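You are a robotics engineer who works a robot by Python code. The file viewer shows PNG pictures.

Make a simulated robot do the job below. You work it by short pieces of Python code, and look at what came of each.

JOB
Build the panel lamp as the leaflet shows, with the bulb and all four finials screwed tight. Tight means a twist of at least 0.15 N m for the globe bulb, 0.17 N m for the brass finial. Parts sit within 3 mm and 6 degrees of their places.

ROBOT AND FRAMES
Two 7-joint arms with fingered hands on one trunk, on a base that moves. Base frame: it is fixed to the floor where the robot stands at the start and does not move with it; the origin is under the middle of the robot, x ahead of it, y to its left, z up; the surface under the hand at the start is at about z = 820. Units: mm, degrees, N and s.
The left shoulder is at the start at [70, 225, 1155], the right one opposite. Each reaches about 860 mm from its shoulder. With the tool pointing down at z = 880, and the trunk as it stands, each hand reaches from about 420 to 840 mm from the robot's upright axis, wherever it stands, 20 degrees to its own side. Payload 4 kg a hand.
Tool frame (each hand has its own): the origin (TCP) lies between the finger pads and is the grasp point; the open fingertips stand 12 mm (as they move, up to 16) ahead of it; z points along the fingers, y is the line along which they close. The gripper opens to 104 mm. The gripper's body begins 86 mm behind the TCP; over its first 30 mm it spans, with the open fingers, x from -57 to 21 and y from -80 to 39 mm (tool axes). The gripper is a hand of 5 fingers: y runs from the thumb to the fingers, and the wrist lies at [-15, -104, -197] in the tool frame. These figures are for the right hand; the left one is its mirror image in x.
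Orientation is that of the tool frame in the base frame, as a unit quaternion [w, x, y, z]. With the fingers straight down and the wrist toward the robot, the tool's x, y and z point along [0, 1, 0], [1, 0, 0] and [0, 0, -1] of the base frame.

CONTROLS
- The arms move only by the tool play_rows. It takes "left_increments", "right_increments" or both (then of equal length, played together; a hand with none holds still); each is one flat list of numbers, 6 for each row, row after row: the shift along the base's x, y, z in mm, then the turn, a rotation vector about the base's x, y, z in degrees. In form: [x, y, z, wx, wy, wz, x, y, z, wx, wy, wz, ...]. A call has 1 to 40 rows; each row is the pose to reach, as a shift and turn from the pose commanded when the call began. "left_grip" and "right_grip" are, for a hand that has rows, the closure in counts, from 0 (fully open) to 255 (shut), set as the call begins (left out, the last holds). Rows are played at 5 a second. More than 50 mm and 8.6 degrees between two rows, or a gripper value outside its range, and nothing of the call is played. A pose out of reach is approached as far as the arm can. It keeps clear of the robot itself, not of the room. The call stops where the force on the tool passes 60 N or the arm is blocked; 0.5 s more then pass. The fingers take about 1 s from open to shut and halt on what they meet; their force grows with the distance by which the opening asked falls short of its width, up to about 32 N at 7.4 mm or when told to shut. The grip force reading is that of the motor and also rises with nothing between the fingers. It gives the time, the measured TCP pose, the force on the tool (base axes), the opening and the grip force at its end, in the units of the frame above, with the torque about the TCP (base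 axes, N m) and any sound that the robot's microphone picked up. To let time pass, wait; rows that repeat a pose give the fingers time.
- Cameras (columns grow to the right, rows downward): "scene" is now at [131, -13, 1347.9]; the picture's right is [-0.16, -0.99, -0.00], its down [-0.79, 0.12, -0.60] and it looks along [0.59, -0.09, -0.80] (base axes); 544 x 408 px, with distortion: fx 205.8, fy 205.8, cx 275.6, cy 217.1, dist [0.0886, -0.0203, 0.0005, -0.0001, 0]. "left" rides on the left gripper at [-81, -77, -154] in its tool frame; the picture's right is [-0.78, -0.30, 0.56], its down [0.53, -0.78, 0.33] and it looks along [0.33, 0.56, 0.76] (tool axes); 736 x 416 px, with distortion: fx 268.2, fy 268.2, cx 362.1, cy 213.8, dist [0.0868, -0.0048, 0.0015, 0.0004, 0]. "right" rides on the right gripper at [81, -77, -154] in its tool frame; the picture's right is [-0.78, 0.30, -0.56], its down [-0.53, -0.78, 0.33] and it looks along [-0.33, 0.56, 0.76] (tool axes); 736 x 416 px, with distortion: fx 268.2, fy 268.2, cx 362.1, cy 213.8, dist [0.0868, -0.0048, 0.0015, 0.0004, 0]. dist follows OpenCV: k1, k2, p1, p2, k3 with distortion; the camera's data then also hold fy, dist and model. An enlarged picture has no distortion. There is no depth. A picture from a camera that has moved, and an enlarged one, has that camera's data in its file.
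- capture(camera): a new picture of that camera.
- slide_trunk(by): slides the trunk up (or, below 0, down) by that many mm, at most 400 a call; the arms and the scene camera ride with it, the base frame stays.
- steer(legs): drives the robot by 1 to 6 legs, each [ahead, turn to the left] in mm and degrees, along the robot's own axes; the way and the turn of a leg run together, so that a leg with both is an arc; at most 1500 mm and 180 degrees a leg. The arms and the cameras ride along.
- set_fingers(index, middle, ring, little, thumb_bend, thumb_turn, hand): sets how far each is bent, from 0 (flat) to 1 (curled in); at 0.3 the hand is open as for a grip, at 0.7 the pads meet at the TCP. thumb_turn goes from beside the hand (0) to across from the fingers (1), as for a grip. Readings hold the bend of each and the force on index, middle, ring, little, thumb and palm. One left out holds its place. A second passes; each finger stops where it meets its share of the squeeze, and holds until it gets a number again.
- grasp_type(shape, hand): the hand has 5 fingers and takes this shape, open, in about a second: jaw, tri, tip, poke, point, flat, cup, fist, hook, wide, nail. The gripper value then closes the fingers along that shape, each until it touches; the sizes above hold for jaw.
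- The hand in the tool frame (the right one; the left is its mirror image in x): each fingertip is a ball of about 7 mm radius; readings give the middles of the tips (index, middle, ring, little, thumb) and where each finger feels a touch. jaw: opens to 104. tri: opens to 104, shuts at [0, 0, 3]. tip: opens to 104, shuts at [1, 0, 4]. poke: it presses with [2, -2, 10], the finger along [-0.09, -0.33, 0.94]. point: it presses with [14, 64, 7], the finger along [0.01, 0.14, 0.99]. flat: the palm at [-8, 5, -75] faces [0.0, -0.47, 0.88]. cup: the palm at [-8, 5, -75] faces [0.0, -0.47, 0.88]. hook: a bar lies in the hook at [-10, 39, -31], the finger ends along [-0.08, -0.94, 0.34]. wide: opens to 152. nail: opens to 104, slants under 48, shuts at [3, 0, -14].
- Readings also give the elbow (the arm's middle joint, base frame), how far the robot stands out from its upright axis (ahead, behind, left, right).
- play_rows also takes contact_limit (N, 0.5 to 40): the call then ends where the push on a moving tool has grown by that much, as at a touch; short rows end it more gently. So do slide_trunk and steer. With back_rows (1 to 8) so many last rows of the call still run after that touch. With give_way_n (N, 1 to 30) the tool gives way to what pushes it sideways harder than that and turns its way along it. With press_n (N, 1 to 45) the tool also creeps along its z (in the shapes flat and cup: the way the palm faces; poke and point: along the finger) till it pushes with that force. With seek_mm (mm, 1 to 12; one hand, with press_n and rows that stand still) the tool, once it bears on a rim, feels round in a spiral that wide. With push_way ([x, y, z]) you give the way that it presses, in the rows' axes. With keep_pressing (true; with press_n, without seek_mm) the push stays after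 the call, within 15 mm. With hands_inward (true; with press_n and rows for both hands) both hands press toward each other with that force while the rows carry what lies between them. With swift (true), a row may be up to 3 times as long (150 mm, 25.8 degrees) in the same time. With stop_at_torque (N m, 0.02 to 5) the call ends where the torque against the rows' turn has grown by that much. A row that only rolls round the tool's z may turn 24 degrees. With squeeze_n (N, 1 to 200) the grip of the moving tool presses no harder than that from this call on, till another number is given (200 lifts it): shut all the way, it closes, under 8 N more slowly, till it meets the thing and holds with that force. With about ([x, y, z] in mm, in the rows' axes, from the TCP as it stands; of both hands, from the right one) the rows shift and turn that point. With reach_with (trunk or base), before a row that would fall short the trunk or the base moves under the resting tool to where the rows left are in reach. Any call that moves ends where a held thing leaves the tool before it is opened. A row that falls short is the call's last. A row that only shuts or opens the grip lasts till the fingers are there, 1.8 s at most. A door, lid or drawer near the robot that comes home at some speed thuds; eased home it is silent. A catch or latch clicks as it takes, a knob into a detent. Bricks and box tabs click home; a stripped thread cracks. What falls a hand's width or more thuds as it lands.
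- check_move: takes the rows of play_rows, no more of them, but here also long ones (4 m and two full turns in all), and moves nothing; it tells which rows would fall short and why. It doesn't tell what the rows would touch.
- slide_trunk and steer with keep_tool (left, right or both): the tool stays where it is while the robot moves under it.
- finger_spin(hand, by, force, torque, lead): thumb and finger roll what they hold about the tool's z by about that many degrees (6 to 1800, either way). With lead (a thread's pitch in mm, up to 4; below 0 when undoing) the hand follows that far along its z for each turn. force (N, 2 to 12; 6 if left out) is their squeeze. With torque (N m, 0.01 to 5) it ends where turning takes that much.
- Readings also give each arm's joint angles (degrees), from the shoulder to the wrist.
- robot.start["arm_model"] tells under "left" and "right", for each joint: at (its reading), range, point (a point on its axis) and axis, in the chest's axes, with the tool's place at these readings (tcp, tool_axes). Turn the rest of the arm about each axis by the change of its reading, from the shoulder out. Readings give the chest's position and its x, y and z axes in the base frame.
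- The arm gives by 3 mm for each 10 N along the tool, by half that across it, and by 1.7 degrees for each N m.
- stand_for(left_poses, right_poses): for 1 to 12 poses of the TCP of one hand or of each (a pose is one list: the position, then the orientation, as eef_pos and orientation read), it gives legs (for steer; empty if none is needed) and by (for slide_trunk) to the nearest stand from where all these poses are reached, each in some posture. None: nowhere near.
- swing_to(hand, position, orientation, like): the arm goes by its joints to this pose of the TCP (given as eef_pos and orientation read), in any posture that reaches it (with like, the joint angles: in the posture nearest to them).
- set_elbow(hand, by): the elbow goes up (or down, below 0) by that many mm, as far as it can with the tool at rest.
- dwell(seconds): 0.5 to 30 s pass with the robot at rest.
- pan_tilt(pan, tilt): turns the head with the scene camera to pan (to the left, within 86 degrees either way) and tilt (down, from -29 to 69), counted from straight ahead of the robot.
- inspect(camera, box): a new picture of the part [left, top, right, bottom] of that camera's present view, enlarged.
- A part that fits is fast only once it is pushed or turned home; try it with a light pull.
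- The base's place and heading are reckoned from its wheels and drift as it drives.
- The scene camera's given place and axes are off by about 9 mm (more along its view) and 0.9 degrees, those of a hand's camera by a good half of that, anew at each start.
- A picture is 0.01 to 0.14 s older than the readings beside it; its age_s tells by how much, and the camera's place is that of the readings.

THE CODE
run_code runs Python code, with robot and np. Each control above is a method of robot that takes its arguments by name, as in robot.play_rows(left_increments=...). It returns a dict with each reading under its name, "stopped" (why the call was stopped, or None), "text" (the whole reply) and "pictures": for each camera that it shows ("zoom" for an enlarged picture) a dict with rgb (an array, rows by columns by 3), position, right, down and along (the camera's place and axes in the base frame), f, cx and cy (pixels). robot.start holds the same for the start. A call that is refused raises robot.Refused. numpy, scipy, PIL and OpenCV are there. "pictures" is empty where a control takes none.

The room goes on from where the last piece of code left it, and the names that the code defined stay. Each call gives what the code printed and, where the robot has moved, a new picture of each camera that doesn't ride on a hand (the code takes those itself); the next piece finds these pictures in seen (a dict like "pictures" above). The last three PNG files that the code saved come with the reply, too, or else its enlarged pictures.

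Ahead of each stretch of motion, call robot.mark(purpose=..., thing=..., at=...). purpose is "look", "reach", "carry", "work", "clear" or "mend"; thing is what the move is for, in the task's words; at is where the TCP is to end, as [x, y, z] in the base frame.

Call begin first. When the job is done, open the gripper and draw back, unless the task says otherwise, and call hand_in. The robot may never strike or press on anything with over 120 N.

Request:
begin()

```text
The code runs in /workdir/runs/start0.
t: 0.0
left_eef_pos: [555.4, -32.2, 1145.4]
left_orientation: [0.0, 0.706, 0.708, 0.0]
left_contact_force: [-0.4, -0.4, -0.9]
left_wrist_torque: [0.01, -0.04, 0.02]
left_opening: 103.9
left_grasp_force: 0.1
left_shape: jaw
left_bend: [0.3, 0.3, 0.3, 0.3, 0.3, 0.97]
left_finger forces: [0.1, 0.1, 0.0, 0.0, 0.1, 0.1]
left_fingertips: [[-6.3, 57.9, 3.1], [11.2, 59.0, 3.5], [28.1, 60.9, 0.3], [43.0, 57.7, -19.7], [-0.4, -59.3, 2.3]]
left_joint angles: [105.6, 11.3, -76.2, 87.7, -111.6, 98.0, -107.7]
left_elbow: [382.1, 272.6, 1248.9]
right_eef_pos: [371.2, -395.5, 1050.9]
right_orientation: [0.001, 0.707, 0.707, 0.0]
right_contact_force: [-0.1, -0.3, 1.1]
right_wrist_torque: [0.01, 0.0, -0.01]
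right_opening: 103.5
right_grasp_force: 0.1
right_shape: jaw
right_bend: [0.3, 0.3, 0.3, 0.3, 0.3, 0.97]
right_finger forces: [0.0, 0.0, 0.1, 0.0, 0.0, 0.0]
right_fingertips: [[6.1, 57.8, 2.7], [-11.8, 58.9, 3.6], [-27.5, 58.9, -0.3], [-43.0, 56.9, -18.5], [0.2, -59.2, 2.1]]
right_joint angles: [30.5, 130.8, -32.1, 134.2, 101.7, -36.1, 28.2]
right_elbow: [-22.5, -481.4, 1342.6]
trunk travel left (down, up): [-650.0, 290.0]
robot x, y, heading: [-1.4, -1.6, -0.1]
stands out: [632.0, 270.0, 337.0, 558.0]
chest position: [0.6, -0.3, 1154.6]
chest axes: [[1.0, 0.0, -0.0001], [0.0, 1.0, 0.0002], [0.0001, -0.0002, 1.0]]
head pan, tilt: [-8.9, 53.0]
at 0 s; pictures: scene
```

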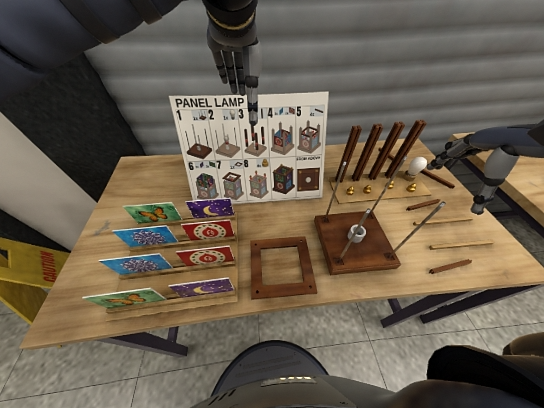

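```python
from PIL import Image
import os
print(os.getcwd())
def save(p,name):
    Image.fromarray(np.asarray(p['rgb']).astype('uint8')).save(name)
r=robot.inspect(camera='scene',box=[165,85,335,205])
print(r['text'])
p=r['pictures']['zoom']; print({k:v for k,v in p.items() if k!='rgb'}, p['rgb'].shape)
save(p,'leaf.png')
print(robot.start.keys())
print(robot.start['arm_model'])
```

```text
/workdir/runs/start0
3.26 times; it has an f, cx and cy of its own
{'position': array([ 131. ,  -13. , 1347.9]), 'right': array([-1.552e-01, -9.879e-01, -1.000e-04]), 'down': array([-0.7894,  0.1241, -0.6012]), 'along': array([ 0.5939, -0.0932, -0.7991]), 'f': 670.2, 'cx': 351.9, 'cy': 432.6, 'age_s': 0.039} (410, 544, 3)
dict_keys(['stopped', 'text', 't', 'left_eef_pos', 'left_orientation', 'left_contact_force', 'left_wrist_torque', 'left_opening', 'left_grasp_force', 'left_shape', 'left_bend', 'left_finger forces', 'left_fingertips', 'left_joint angles', 'left_elbow', 'right_eef_pos', 'right_orientation', 'right_contact_force', 'right_wrist_torque', 'right_opening', 'right_grasp_force', 'right_shape', 'right_bend', 'right_finger forces', 'right_fingertips', 'right_joint angles', 'right_elbow', 'trunk travel left (down, up)', 'robot x, y, heading', 'stands out', 'chest position', 'chest axes', 'head pan, tilt', 'pictures', 'arm_model'])
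{'left': {'at': [105.57, 11.29, -76.17, 87.67, -111.57, 97.97, -107.69], 'range': [[-66.0, 170.0], [-23.0, 147.0], [-147.0, 147.0], [2.0, 144.0], [-164.0, 164.0], [-115.0, 115.0], [-172.0, 172.0]], 'point': [[69.8, 155.2, 0.1], [69.8, 225.2, 0.0], [163.3, 244.6, 26.1], [383.9, 270.8, 92.6], [418.3, 181.9, 126.6], [451.4, -17.0, 188.1], [484.5, -17.0, 144.2]], 'axis': [[0.0, -1.0, 0.0002], [-0.2686, 0.0002, 0.9633], [-0.9446, -0.1959, -0.2634], [0.3059, -0.2346, -0.9227], [-0.1572, 0.9434, -0.2919], [0.7607, 0.3042, 0.5734], [-0.6019, 0.0, 0.7986]], 'slides': [False, False, False, False, False, False, False], 'tcp': [555.9, -32.0, -9.1], 'tool_axes': [[-0.0003, 1.0, -0.0002], [1.0, 0.0003, 0.0001], [0.0001, -0.0002, -1.0]]}, 'right': {'at': [30.54, 130.77, -32.15, 134.19, 101.73, -36.13, 28.23], 'range': [[-66.0, 170.0], [-23.0, 147.0], [-147.0, 147.0], [2.0, 144.0], [-164.0, 164.0], [-115.0, 115.0], [-172.0, 172.0]], 'point': [[69.8, -154.8, 0.1], [69.8, -224.8, 0.1], [37.0, -299.8, 55.8], [-21.0, -481.7, 187.4], [76.6, -469.7, 163.7], [266.6, -411.0, 93.6], [299.7, -411.0, 49.7]], 'axis': [[0.0, -1.0, 0.0002], [-0.8612, -0.0001, -0.5083], [-0.3319, -0.7573, 0.5624], [0.1322, 0.553, 0.8226], [0.9011, 0.2787, -0.3322], [0.3775, -0.8812, 0.2845], [0.6019, 0.0, -0.7986]], 'slides': [False, False, False, False, False, False, False], 'tcp': [371.0, -396.0, -103.6], 'tool_axes': [[0.0003, 1.0, 0.0002], [1.0, -0.0003, 0.0001], [0.0001, 0.0002, -1.0]]}}
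at 0 s; pictures: leaf.png
```

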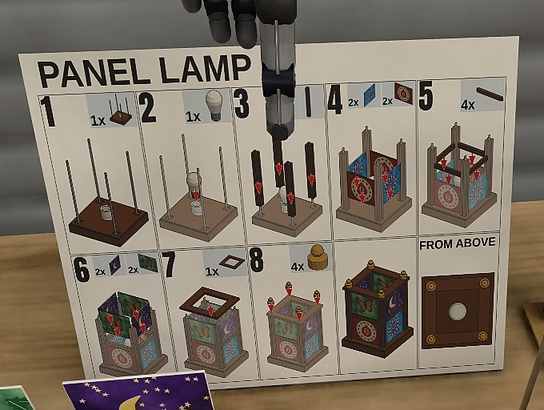

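```python
def zoom(cam,box,name=None,up=1):
    r=robot.inspect(camera=cam,box=list(box))
    p=r['pictures']['zoom']
    if name:
        im=Image.fromarray(np.asarray(p['rgb']).astype('uint8'))
        if up!=1: im=im.resize((int(im.width*up),int(im.height*up)),Image.LANCZOS)
        im.save(name)
    return p
zoom('scene',[172,105,252,165],'a.png',2)
zoom('scene',[255,100,335,160],'b.png',2)
zoom('scene',[185,150,265,210],'c.png',2)
```

```text
at 0 s; pictures: a.png, b.png, c.png
```

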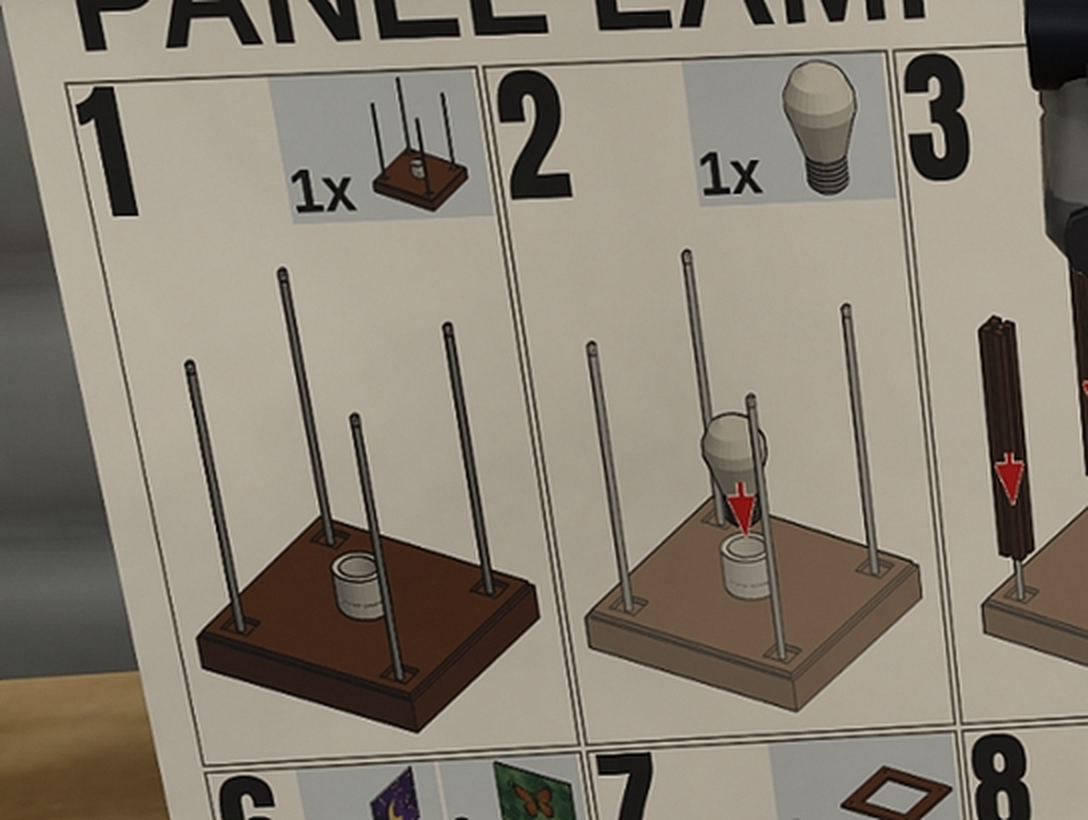

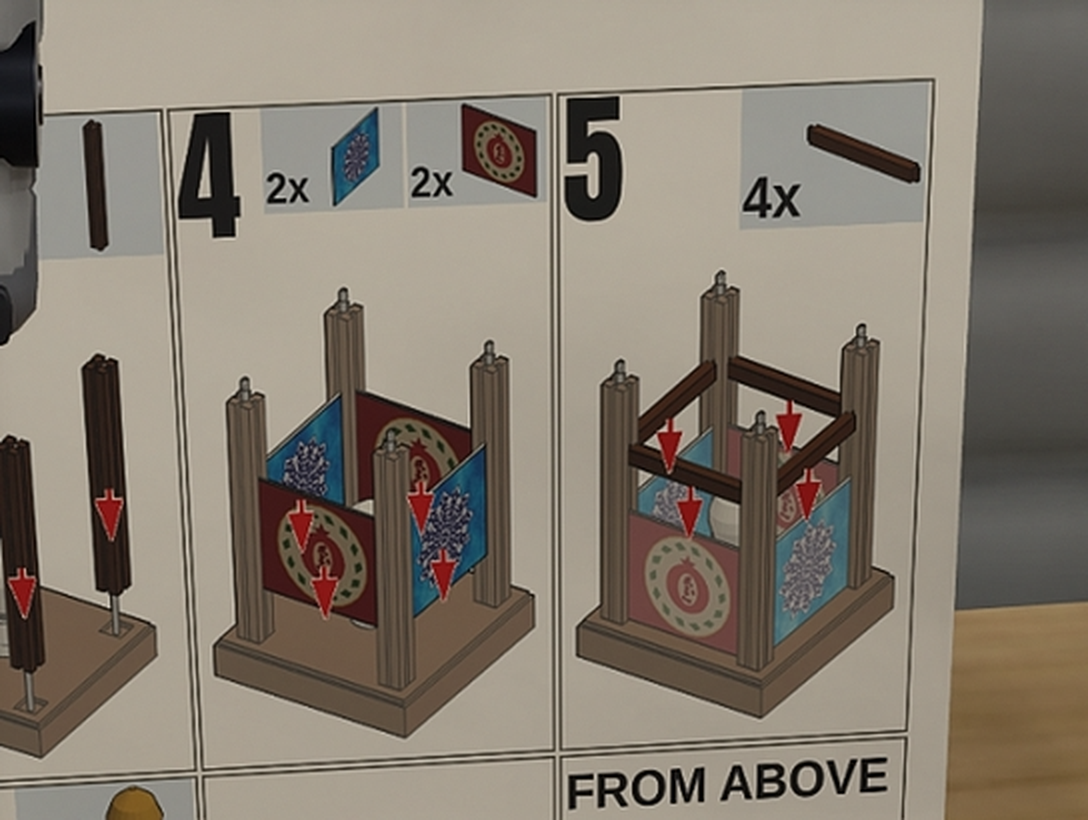

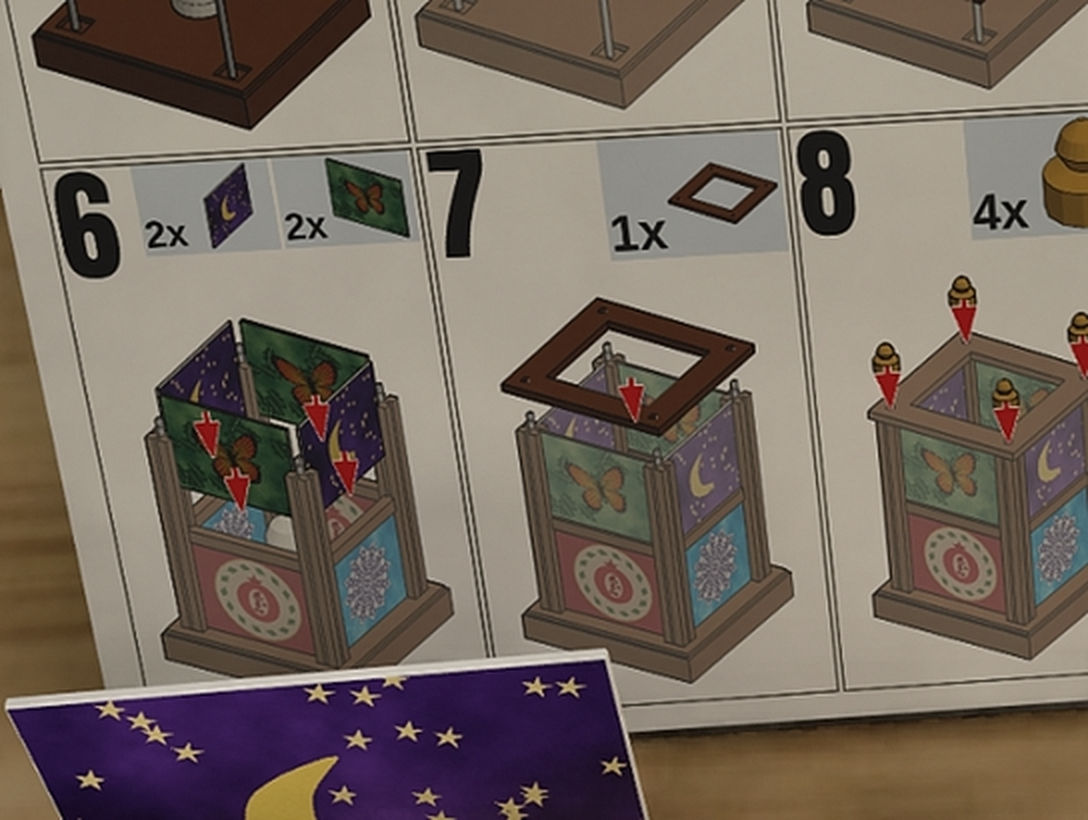

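```python
zoom('scene',[250,145,330,205],'a.png',2)
zoom('scene',[300,110,500,290],'b.png',2)
zoom('scene',[75,185,255,325],'c.png',2)
```

```text
at 0 s; pictures: a.png, b.png, c.png
```

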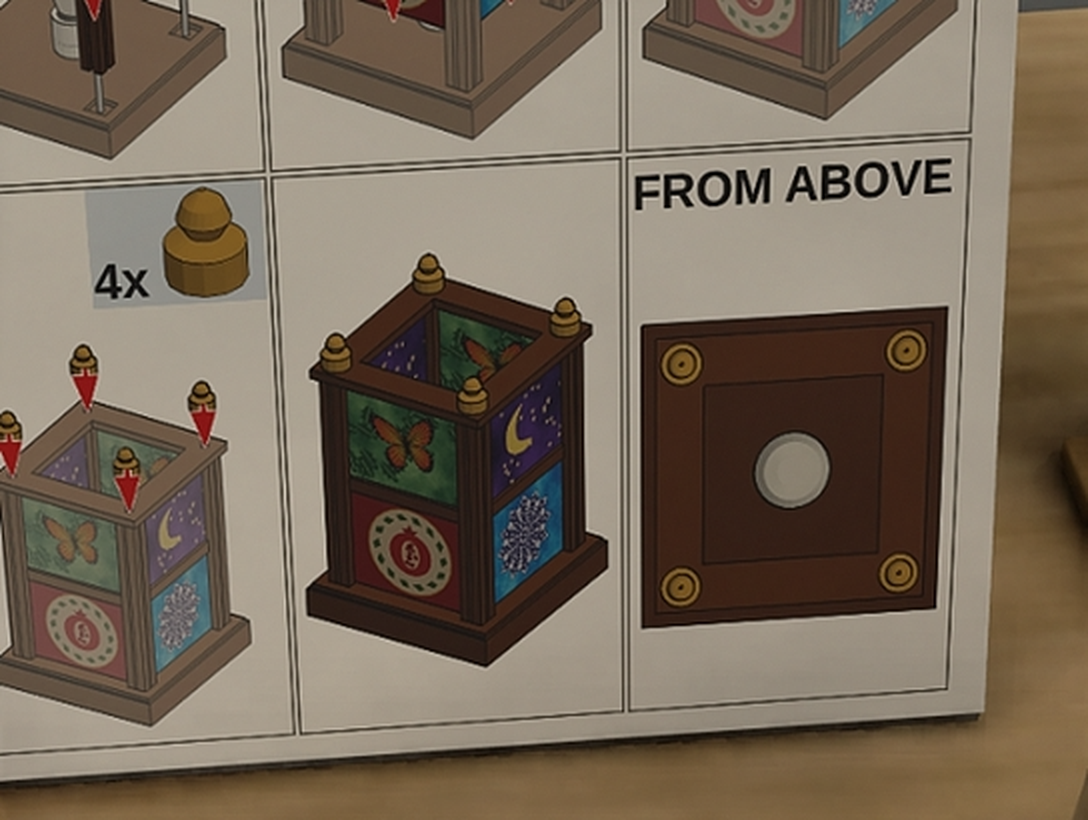

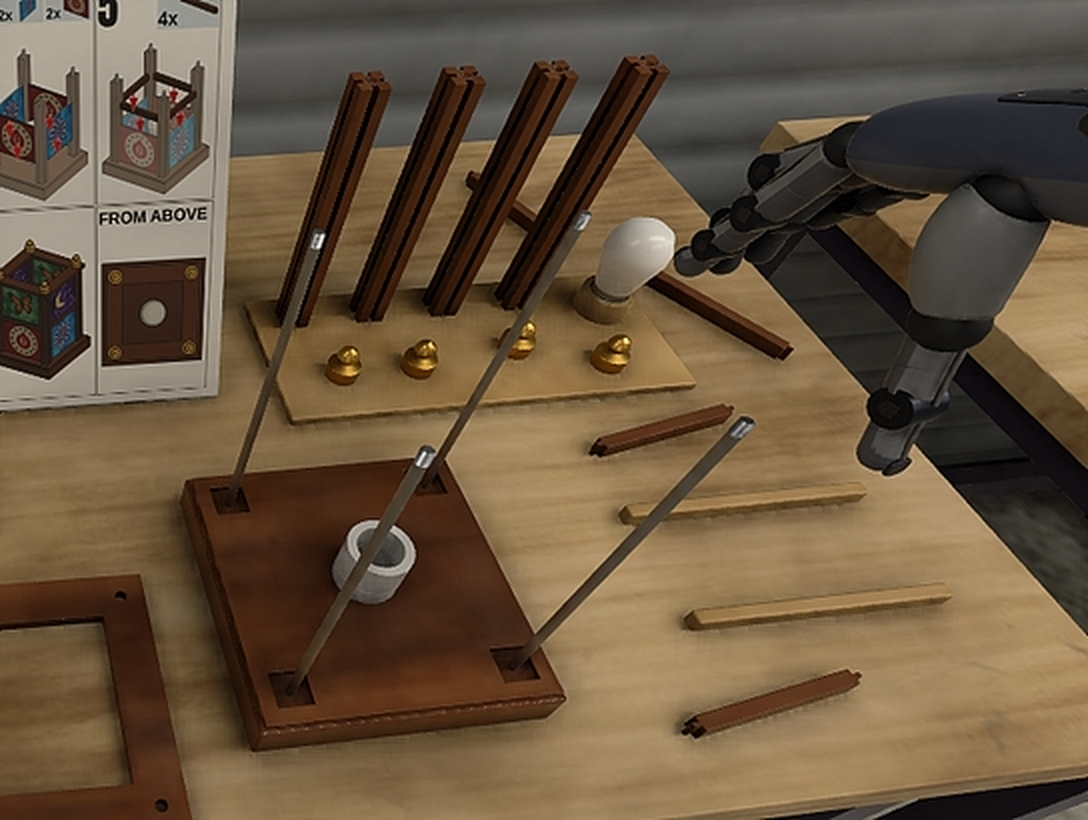

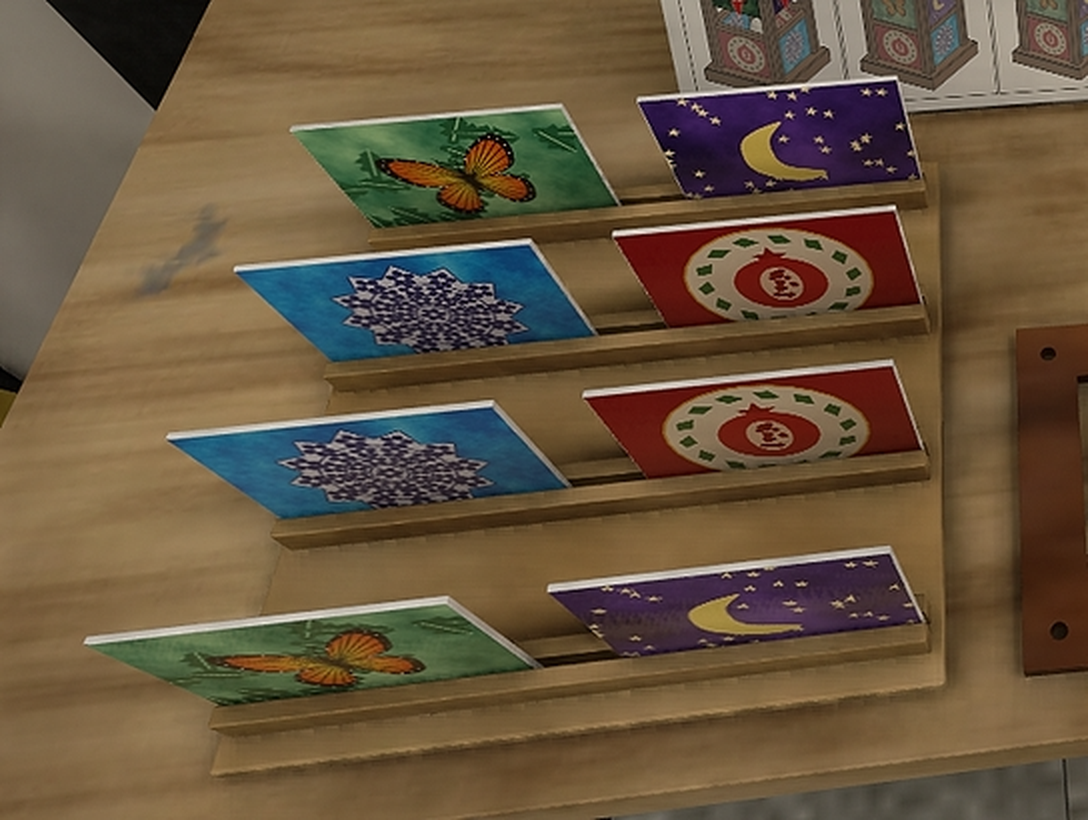

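```python
def cap(cam,name=None,up=1):
    r=robot.capture(camera=cam)
    p=r['pictures'][cam]
    if name:
        im=Image.fromarray(np.asarray(p['rgb']).astype('uint8'))
        if up!=1: im=im.resize((int(im.width*up),int(im.height*up)),Image.LANCZOS)
        im.save(name)
    return p
pl0=cap('left','a.png',2); pr0=cap('right','b.png',2); ps0=cap('scene','c.png',2)
for p in (pl0,pr0,ps0): print({k:v for k,v in p.items() if k!='rgb'})
import time
```

```text
{'position': array([ 479.9, -114.3, 1299.1]), 'right': array([-0.2952, -0.777 , -0.5559]), 'down': array([-0.7766,  0.5341, -0.3341]), 'along': array([ 0.5565,  0.3331, -0.7611]), 'f': 268.2, 'cx': 362.1, 'cy': 213.8, 'fy': 268.2, 'dist': array([ 0.0868, -0.0048,  0.0015,  0.0004,  0.    ]), 'model': 'radial', 'age_s': 0.03}
{'position': array([ 294.9, -314.2, 1205.9]), 'right': array([ 0.2958, -0.776 ,  0.5571]), 'down': array([-0.7769, -0.5348, -0.3323]), 'along': array([ 0.5557, -0.3346, -0.761 ]), 'f': 268.2, 'cx': 362.1, 'cy': 213.8, 'fy': 268.2, 'dist': array([ 0.0868, -0.0048,  0.0015,  0.0004,  0.    ]), 'model': 'radial', 'age_s': 0.035}
{'position': array([ 131. ,  -13. , 1347.9]), 'right': array([-1.552e-01, -9.879e-01, -1.000e-04]), 'down': array([-0.7894,  0.1241, -0.6012]), 'along': array([ 0.5939, -0.0932, -0.7991]), 'f': 205.8, 'cx': 275.6, 'cy': 217.1, 'fy': 205.8, 'dist': array([ 0.0886, -0.0203,  0.0005, -0.0001,  0.    ]), 'model': 'radial', 'age_s': 0.039}
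at 0 s; pictures: a.png, b.png, c.png
```

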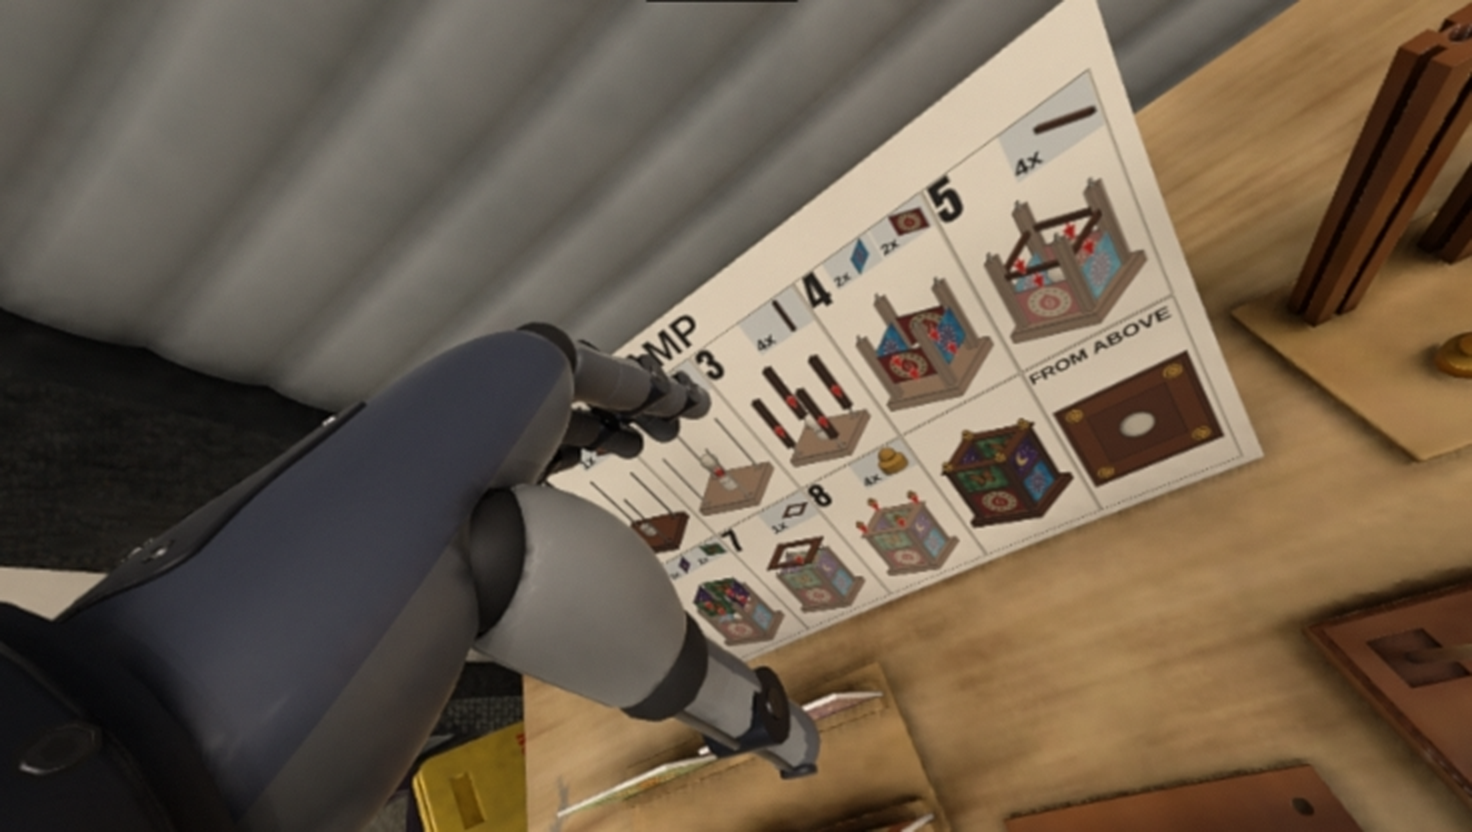

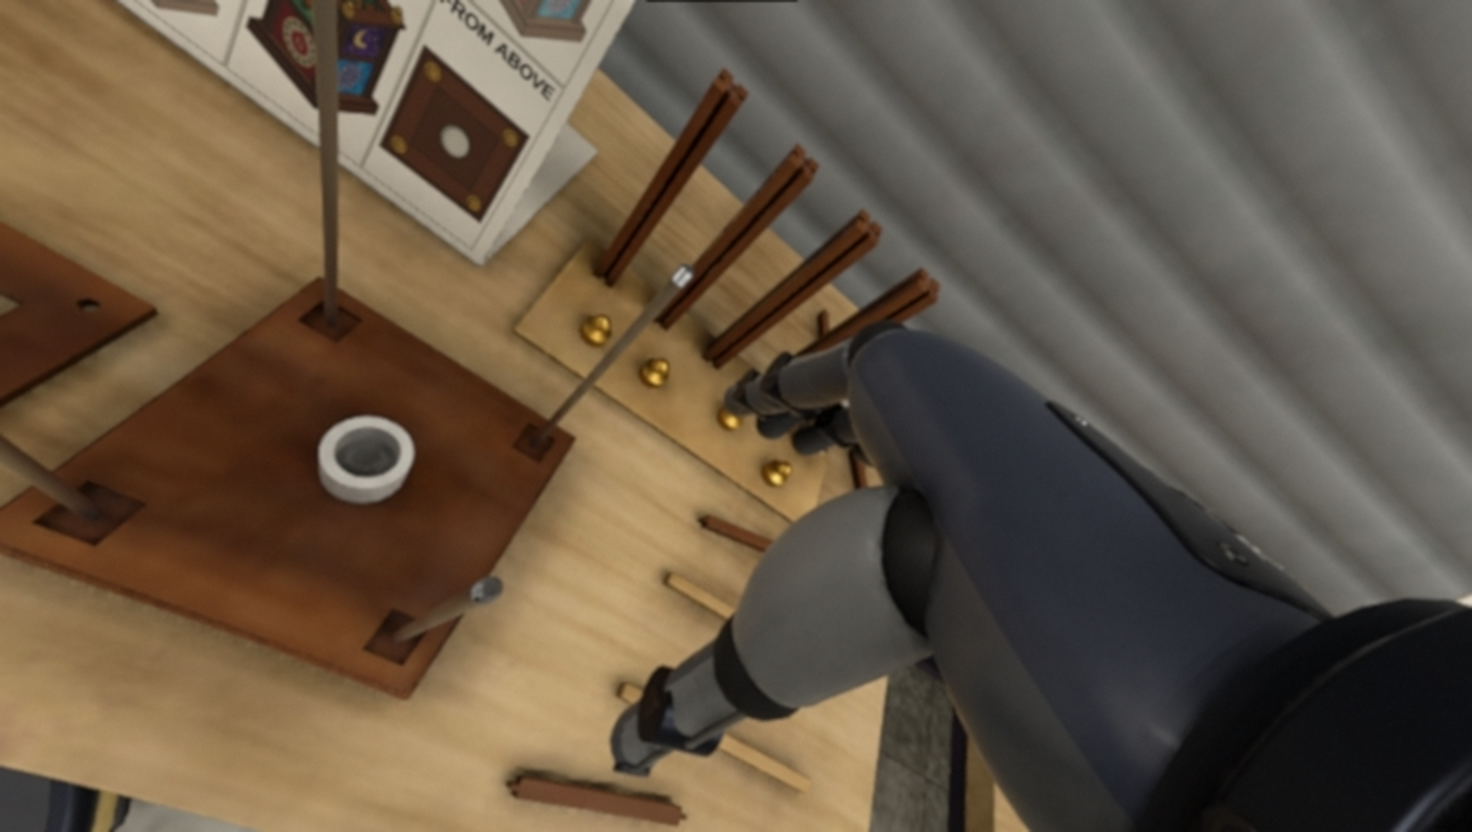

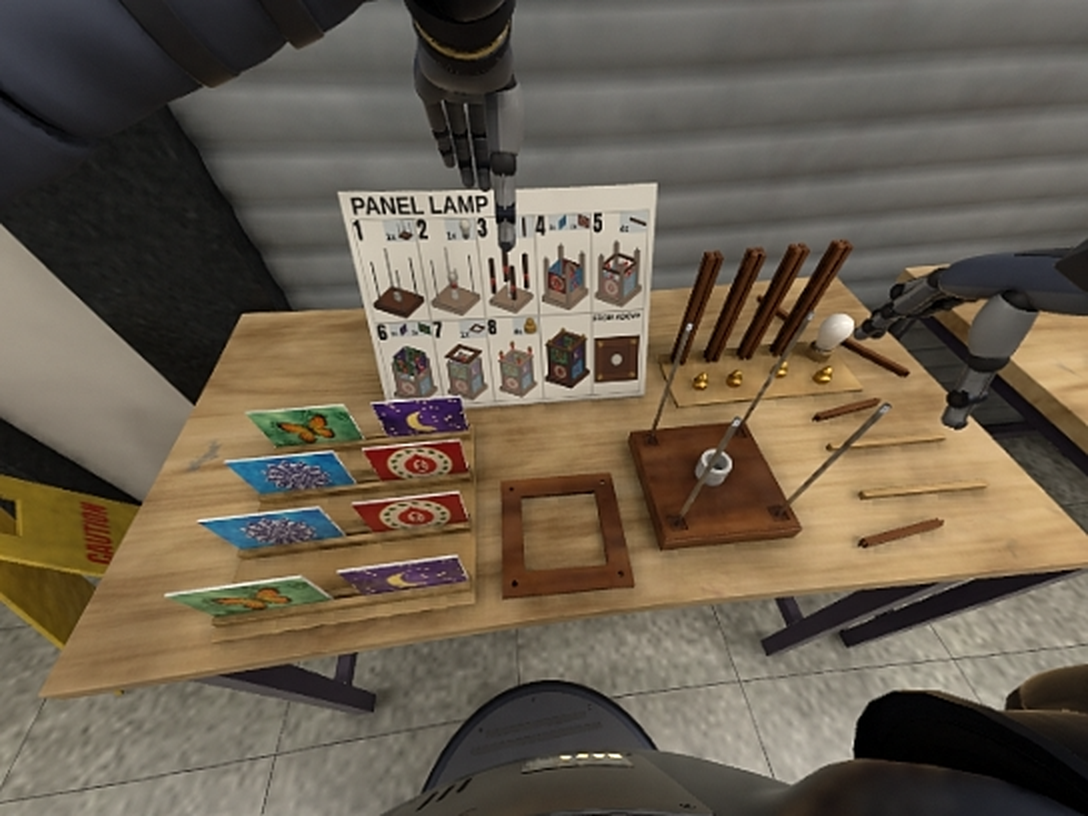

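```python
import cv2, pickle
from PIL import ImageDraw
from scipy.spatial.transform import Rotation as Rot
from scipy.optimize import least_squares
np.set_printoptions(precision=2,suppress=True,linewidth=160)
def camR(p): return np.array([p['right'],p['down'],p['along']],float)
def ray(p,u,v):
    if 'dist' in p and p.get('dist') is not None:
        K=np.array([[p['f'],0,p['cx']],[0,p.get('fy',p['f']),p['cy']],[0,0,1.]])
        xy=cv2.undistortPointsIter(np.array([[[u,v]]],float),K,np.array(p['dist'],float),None,None,(3,100,1e-9))[0,0]
    else: xy=np.array([(u-p['cx'])/p['f'],(v-p['cy'])/p['f']])
    d=camR(p).T@np.array([xy[0],xy[1],1.]); return np.array(p['position'],float),d/np.linalg.norm(d)
def proj(p,X):
    X=np.atleast_2d(np.array(X,float)); c=(X-np.array(p['position']))@camR(p).T
    x=c[:,0]/c[:,2]; y=c[:,1]/c[:,2]
    if 'dist' in p and p.get('dist') is not None:
        k1,k2,p1,p2,k3=p['dist']; r2=x*x+y*y; s=1+k1*r2+k2*r2*r2+k3*r2**3
        x,y=x*s+2*p1*x*y+p2*(r2+2*x*x), y*s+p1*(r2+2*y*y)+2*p2*x*y
    o=np.stack([x*p['f']+p['cx'],y*p['f']+p['cy']],1)
    return o[0] if len(o)==1 else o
def onz(p,u,v,z):
    o,d=ray(p,u,v); return o+d*(z-o[2])/d[2]
def tri(*obs):
    A=np.zeros((3,3));b=np.zeros(3);rs=[ray(*o) for o in obs]
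    for o,d in rs:
        M=np.eye(3)-np.outer(d,d);A+=M;b+=M@o
    X=np.linalg.solve(A,b)
    return X,[round(float(np.linalg.norm(np.cross(X-o,d))),1) for o,d in rs]
def show(p,name,up=2,grid=50,pts=None,lines=None,gain=1.0,crop=None):
    a=np.clip((np.asarray(p['rgb'])/255.)**(1/gain)*255,0,255).astype('uint8')
    im=Image.fromarray(a); x0=y0=0
    if crop is not None:
        im=im.crop(crop); x0,y0=crop[0],crop[1]
    im=im.resize((int(im.width*up),int(im.height*up)),Image.BICUBIC); d=ImageDraw.Draw(im)
    f=lambda u,v:((u-x0+.5)*up-.5,(v-y0+.5)*up-.5)
    if grid:
        for u in range(0,a.shape[1],grid):
            x,_=f(u,0); d.line([x,0,x,8],fill=(0,255,255)); d.text((x+2,8),str(u),fill=(0,255,255))
        for v in range(0,a.shape[0],grid):
            _,y=f(0,v); d.line([0,y,8,y],fill=(0,255,255)); d.text((10,y-4),str(v),fill=(0,255,255))
    if pts is not None:
        for q in np.atleast_2d(proj(p,pts)):
            x,y=f(*q); d.ellipse([x-2,y-2,x+2,y+2],outline=(0,255,0))
    if lines is not None:
        for L in lines:
            L=np.array(L,float); S=np.concatenate([np.linspace(L[i],L[i+1],6) for i in range(len(L)-1)])
            q=proj(p,S); d.line([f(*k) for k in q],fill=(0,255,0),width=1)
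    im.save(name)
def zbox(cam,u,v,mag=6):
    W,H=(544,408) if cam=='scene' else (736,416)
    w,h=W/mag,H/mag
    l=min(max(u-w/2,0),W-w); t=min(max(v-h/2,0),H-h)
    return zoom(cam,[int(round(l)),int(round(t)),int(round(l+w)),int(round(t+h))])
zs_base=zbox('scene',358,243,5); show(zs_base,'a.png',gain=1.3)
zs_post=zbox('scene',388,148,6); show(zs_post,'b.png',gain=1.5)
zs_rail=zbox('scene',450,255,6); show(zs_rail,'c.png',gain=1.3)
for p in (zs_base,zs_post,zs_rail): print({k:v for k,v in p.items() if k in('f','cx','cy','along')},p['rgb'].shape)
```

```text
{'along': array([ 0.59, -0.09, -0.8 ]), 'f': 1037.8, 'cx': -131.9, 'cy': 75.8} (410, 544, 3)
{'along': array([ 0.59, -0.09, -0.8 ]), 'f': 1264.7, 'cx': -393.5, 'cy': 616.8} (410, 544, 3)
{'along': array([ 0.59, -0.09, -0.8 ]), 'f': 1283.3, 'cx': -757.4, 'cy': -22.1} (410, 544, 3)
at 0 s; pictures: a.png, b.png, c.png
```

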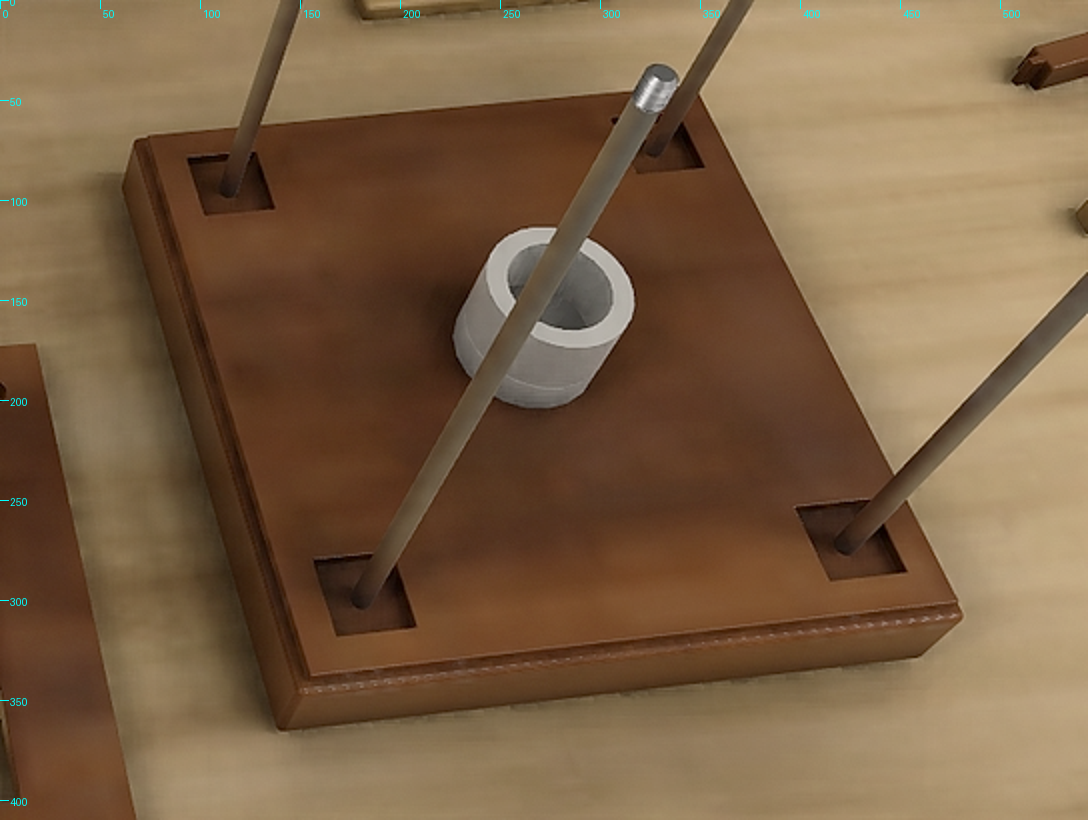

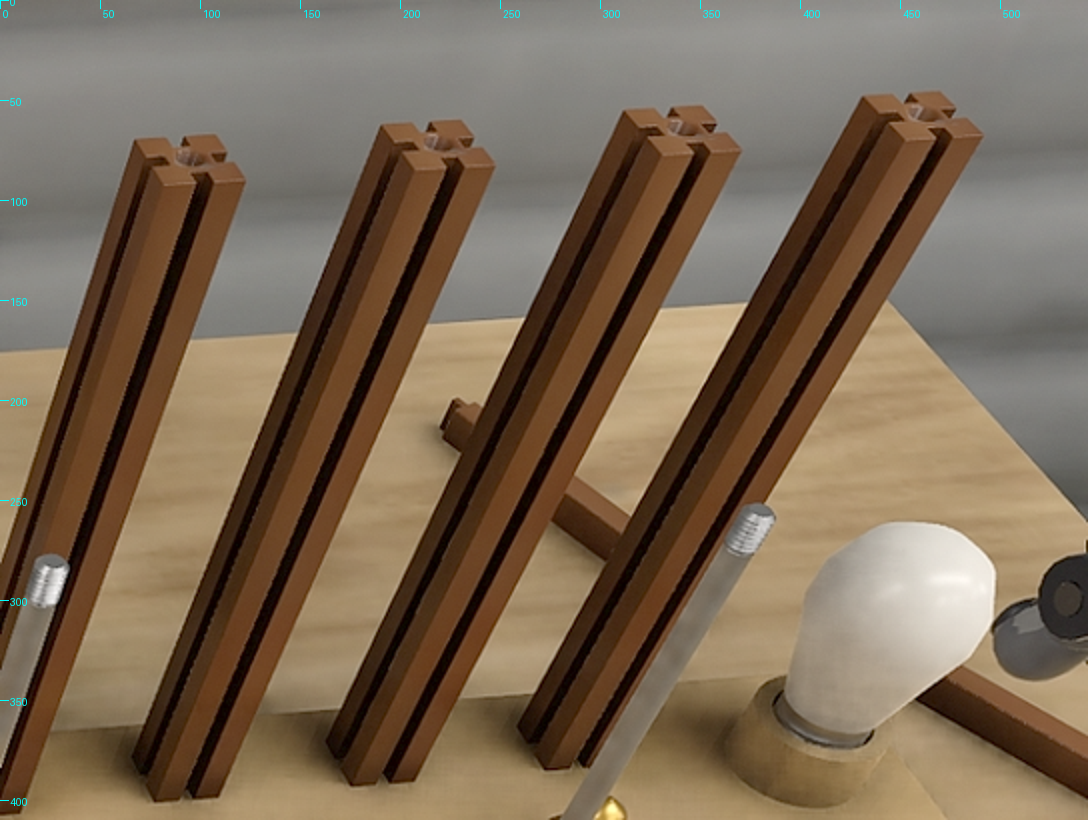

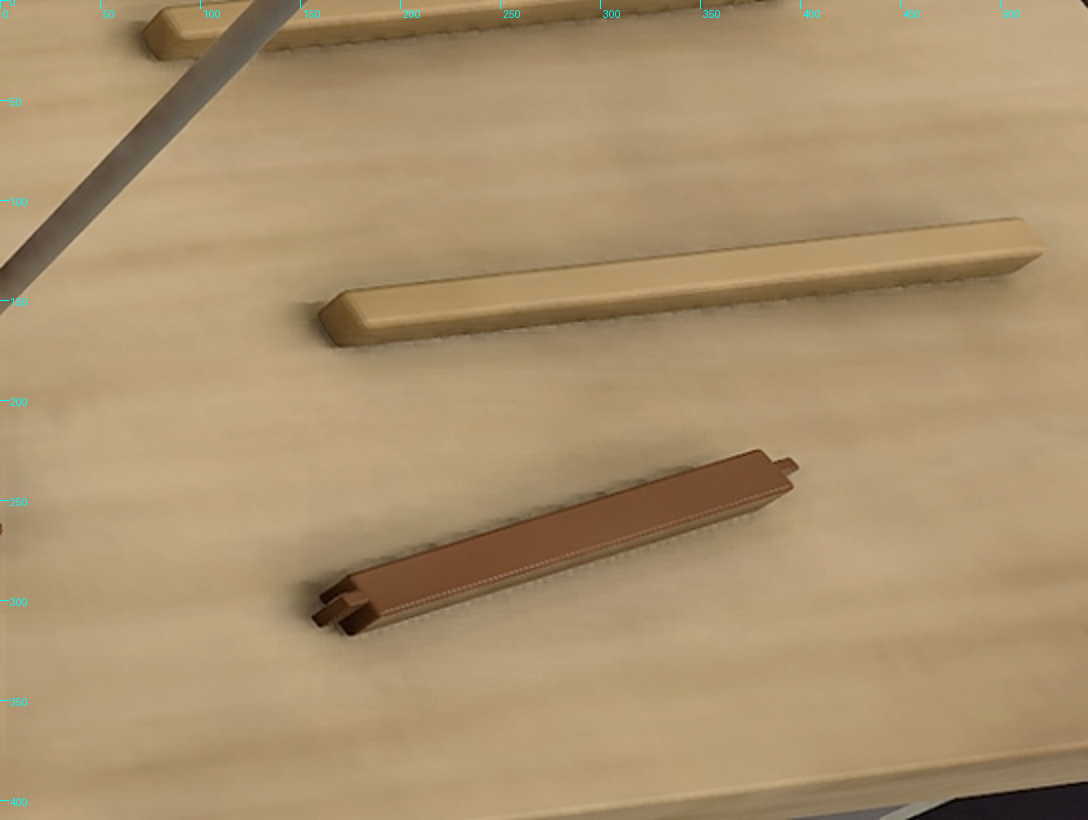

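```python
zr_base=zoom('right',[0,120,310,360]); show(zr_base,'a.png',gain=1.3)
zr_post=zoom('right',[280,20,490,260]); show(zr_post,'b.png',gain=1.3)
zs_tray=zbox('scene',385,180,4.5); show(zs_tray,'c.png',gain=1.3)
for p in (zr_base,zr_post,zs_tray): print({k:v for k,v in p.items() if k in('f','cx','cy','along')},p['rgb'].shape)
```

```text
{'along': array([ 0.56, -0.33, -0.76]), 'f': 475.4, 'cx': 640.3, 'cy': 164.2} (416, 736, 3)
{'along': array([ 0.56, -0.33, -0.76]), 'f': 479.5, 'cx': 328.6, 'cy': 333.6} (416, 736, 3)
{'along': array([ 0.59, -0.09, -0.8 ]), 'f': 951.4, 'cx': -214.3, 'cy': 373.2} (410, 544, 3)
at 0 s; pictures: a.png, b.png, c.png
```

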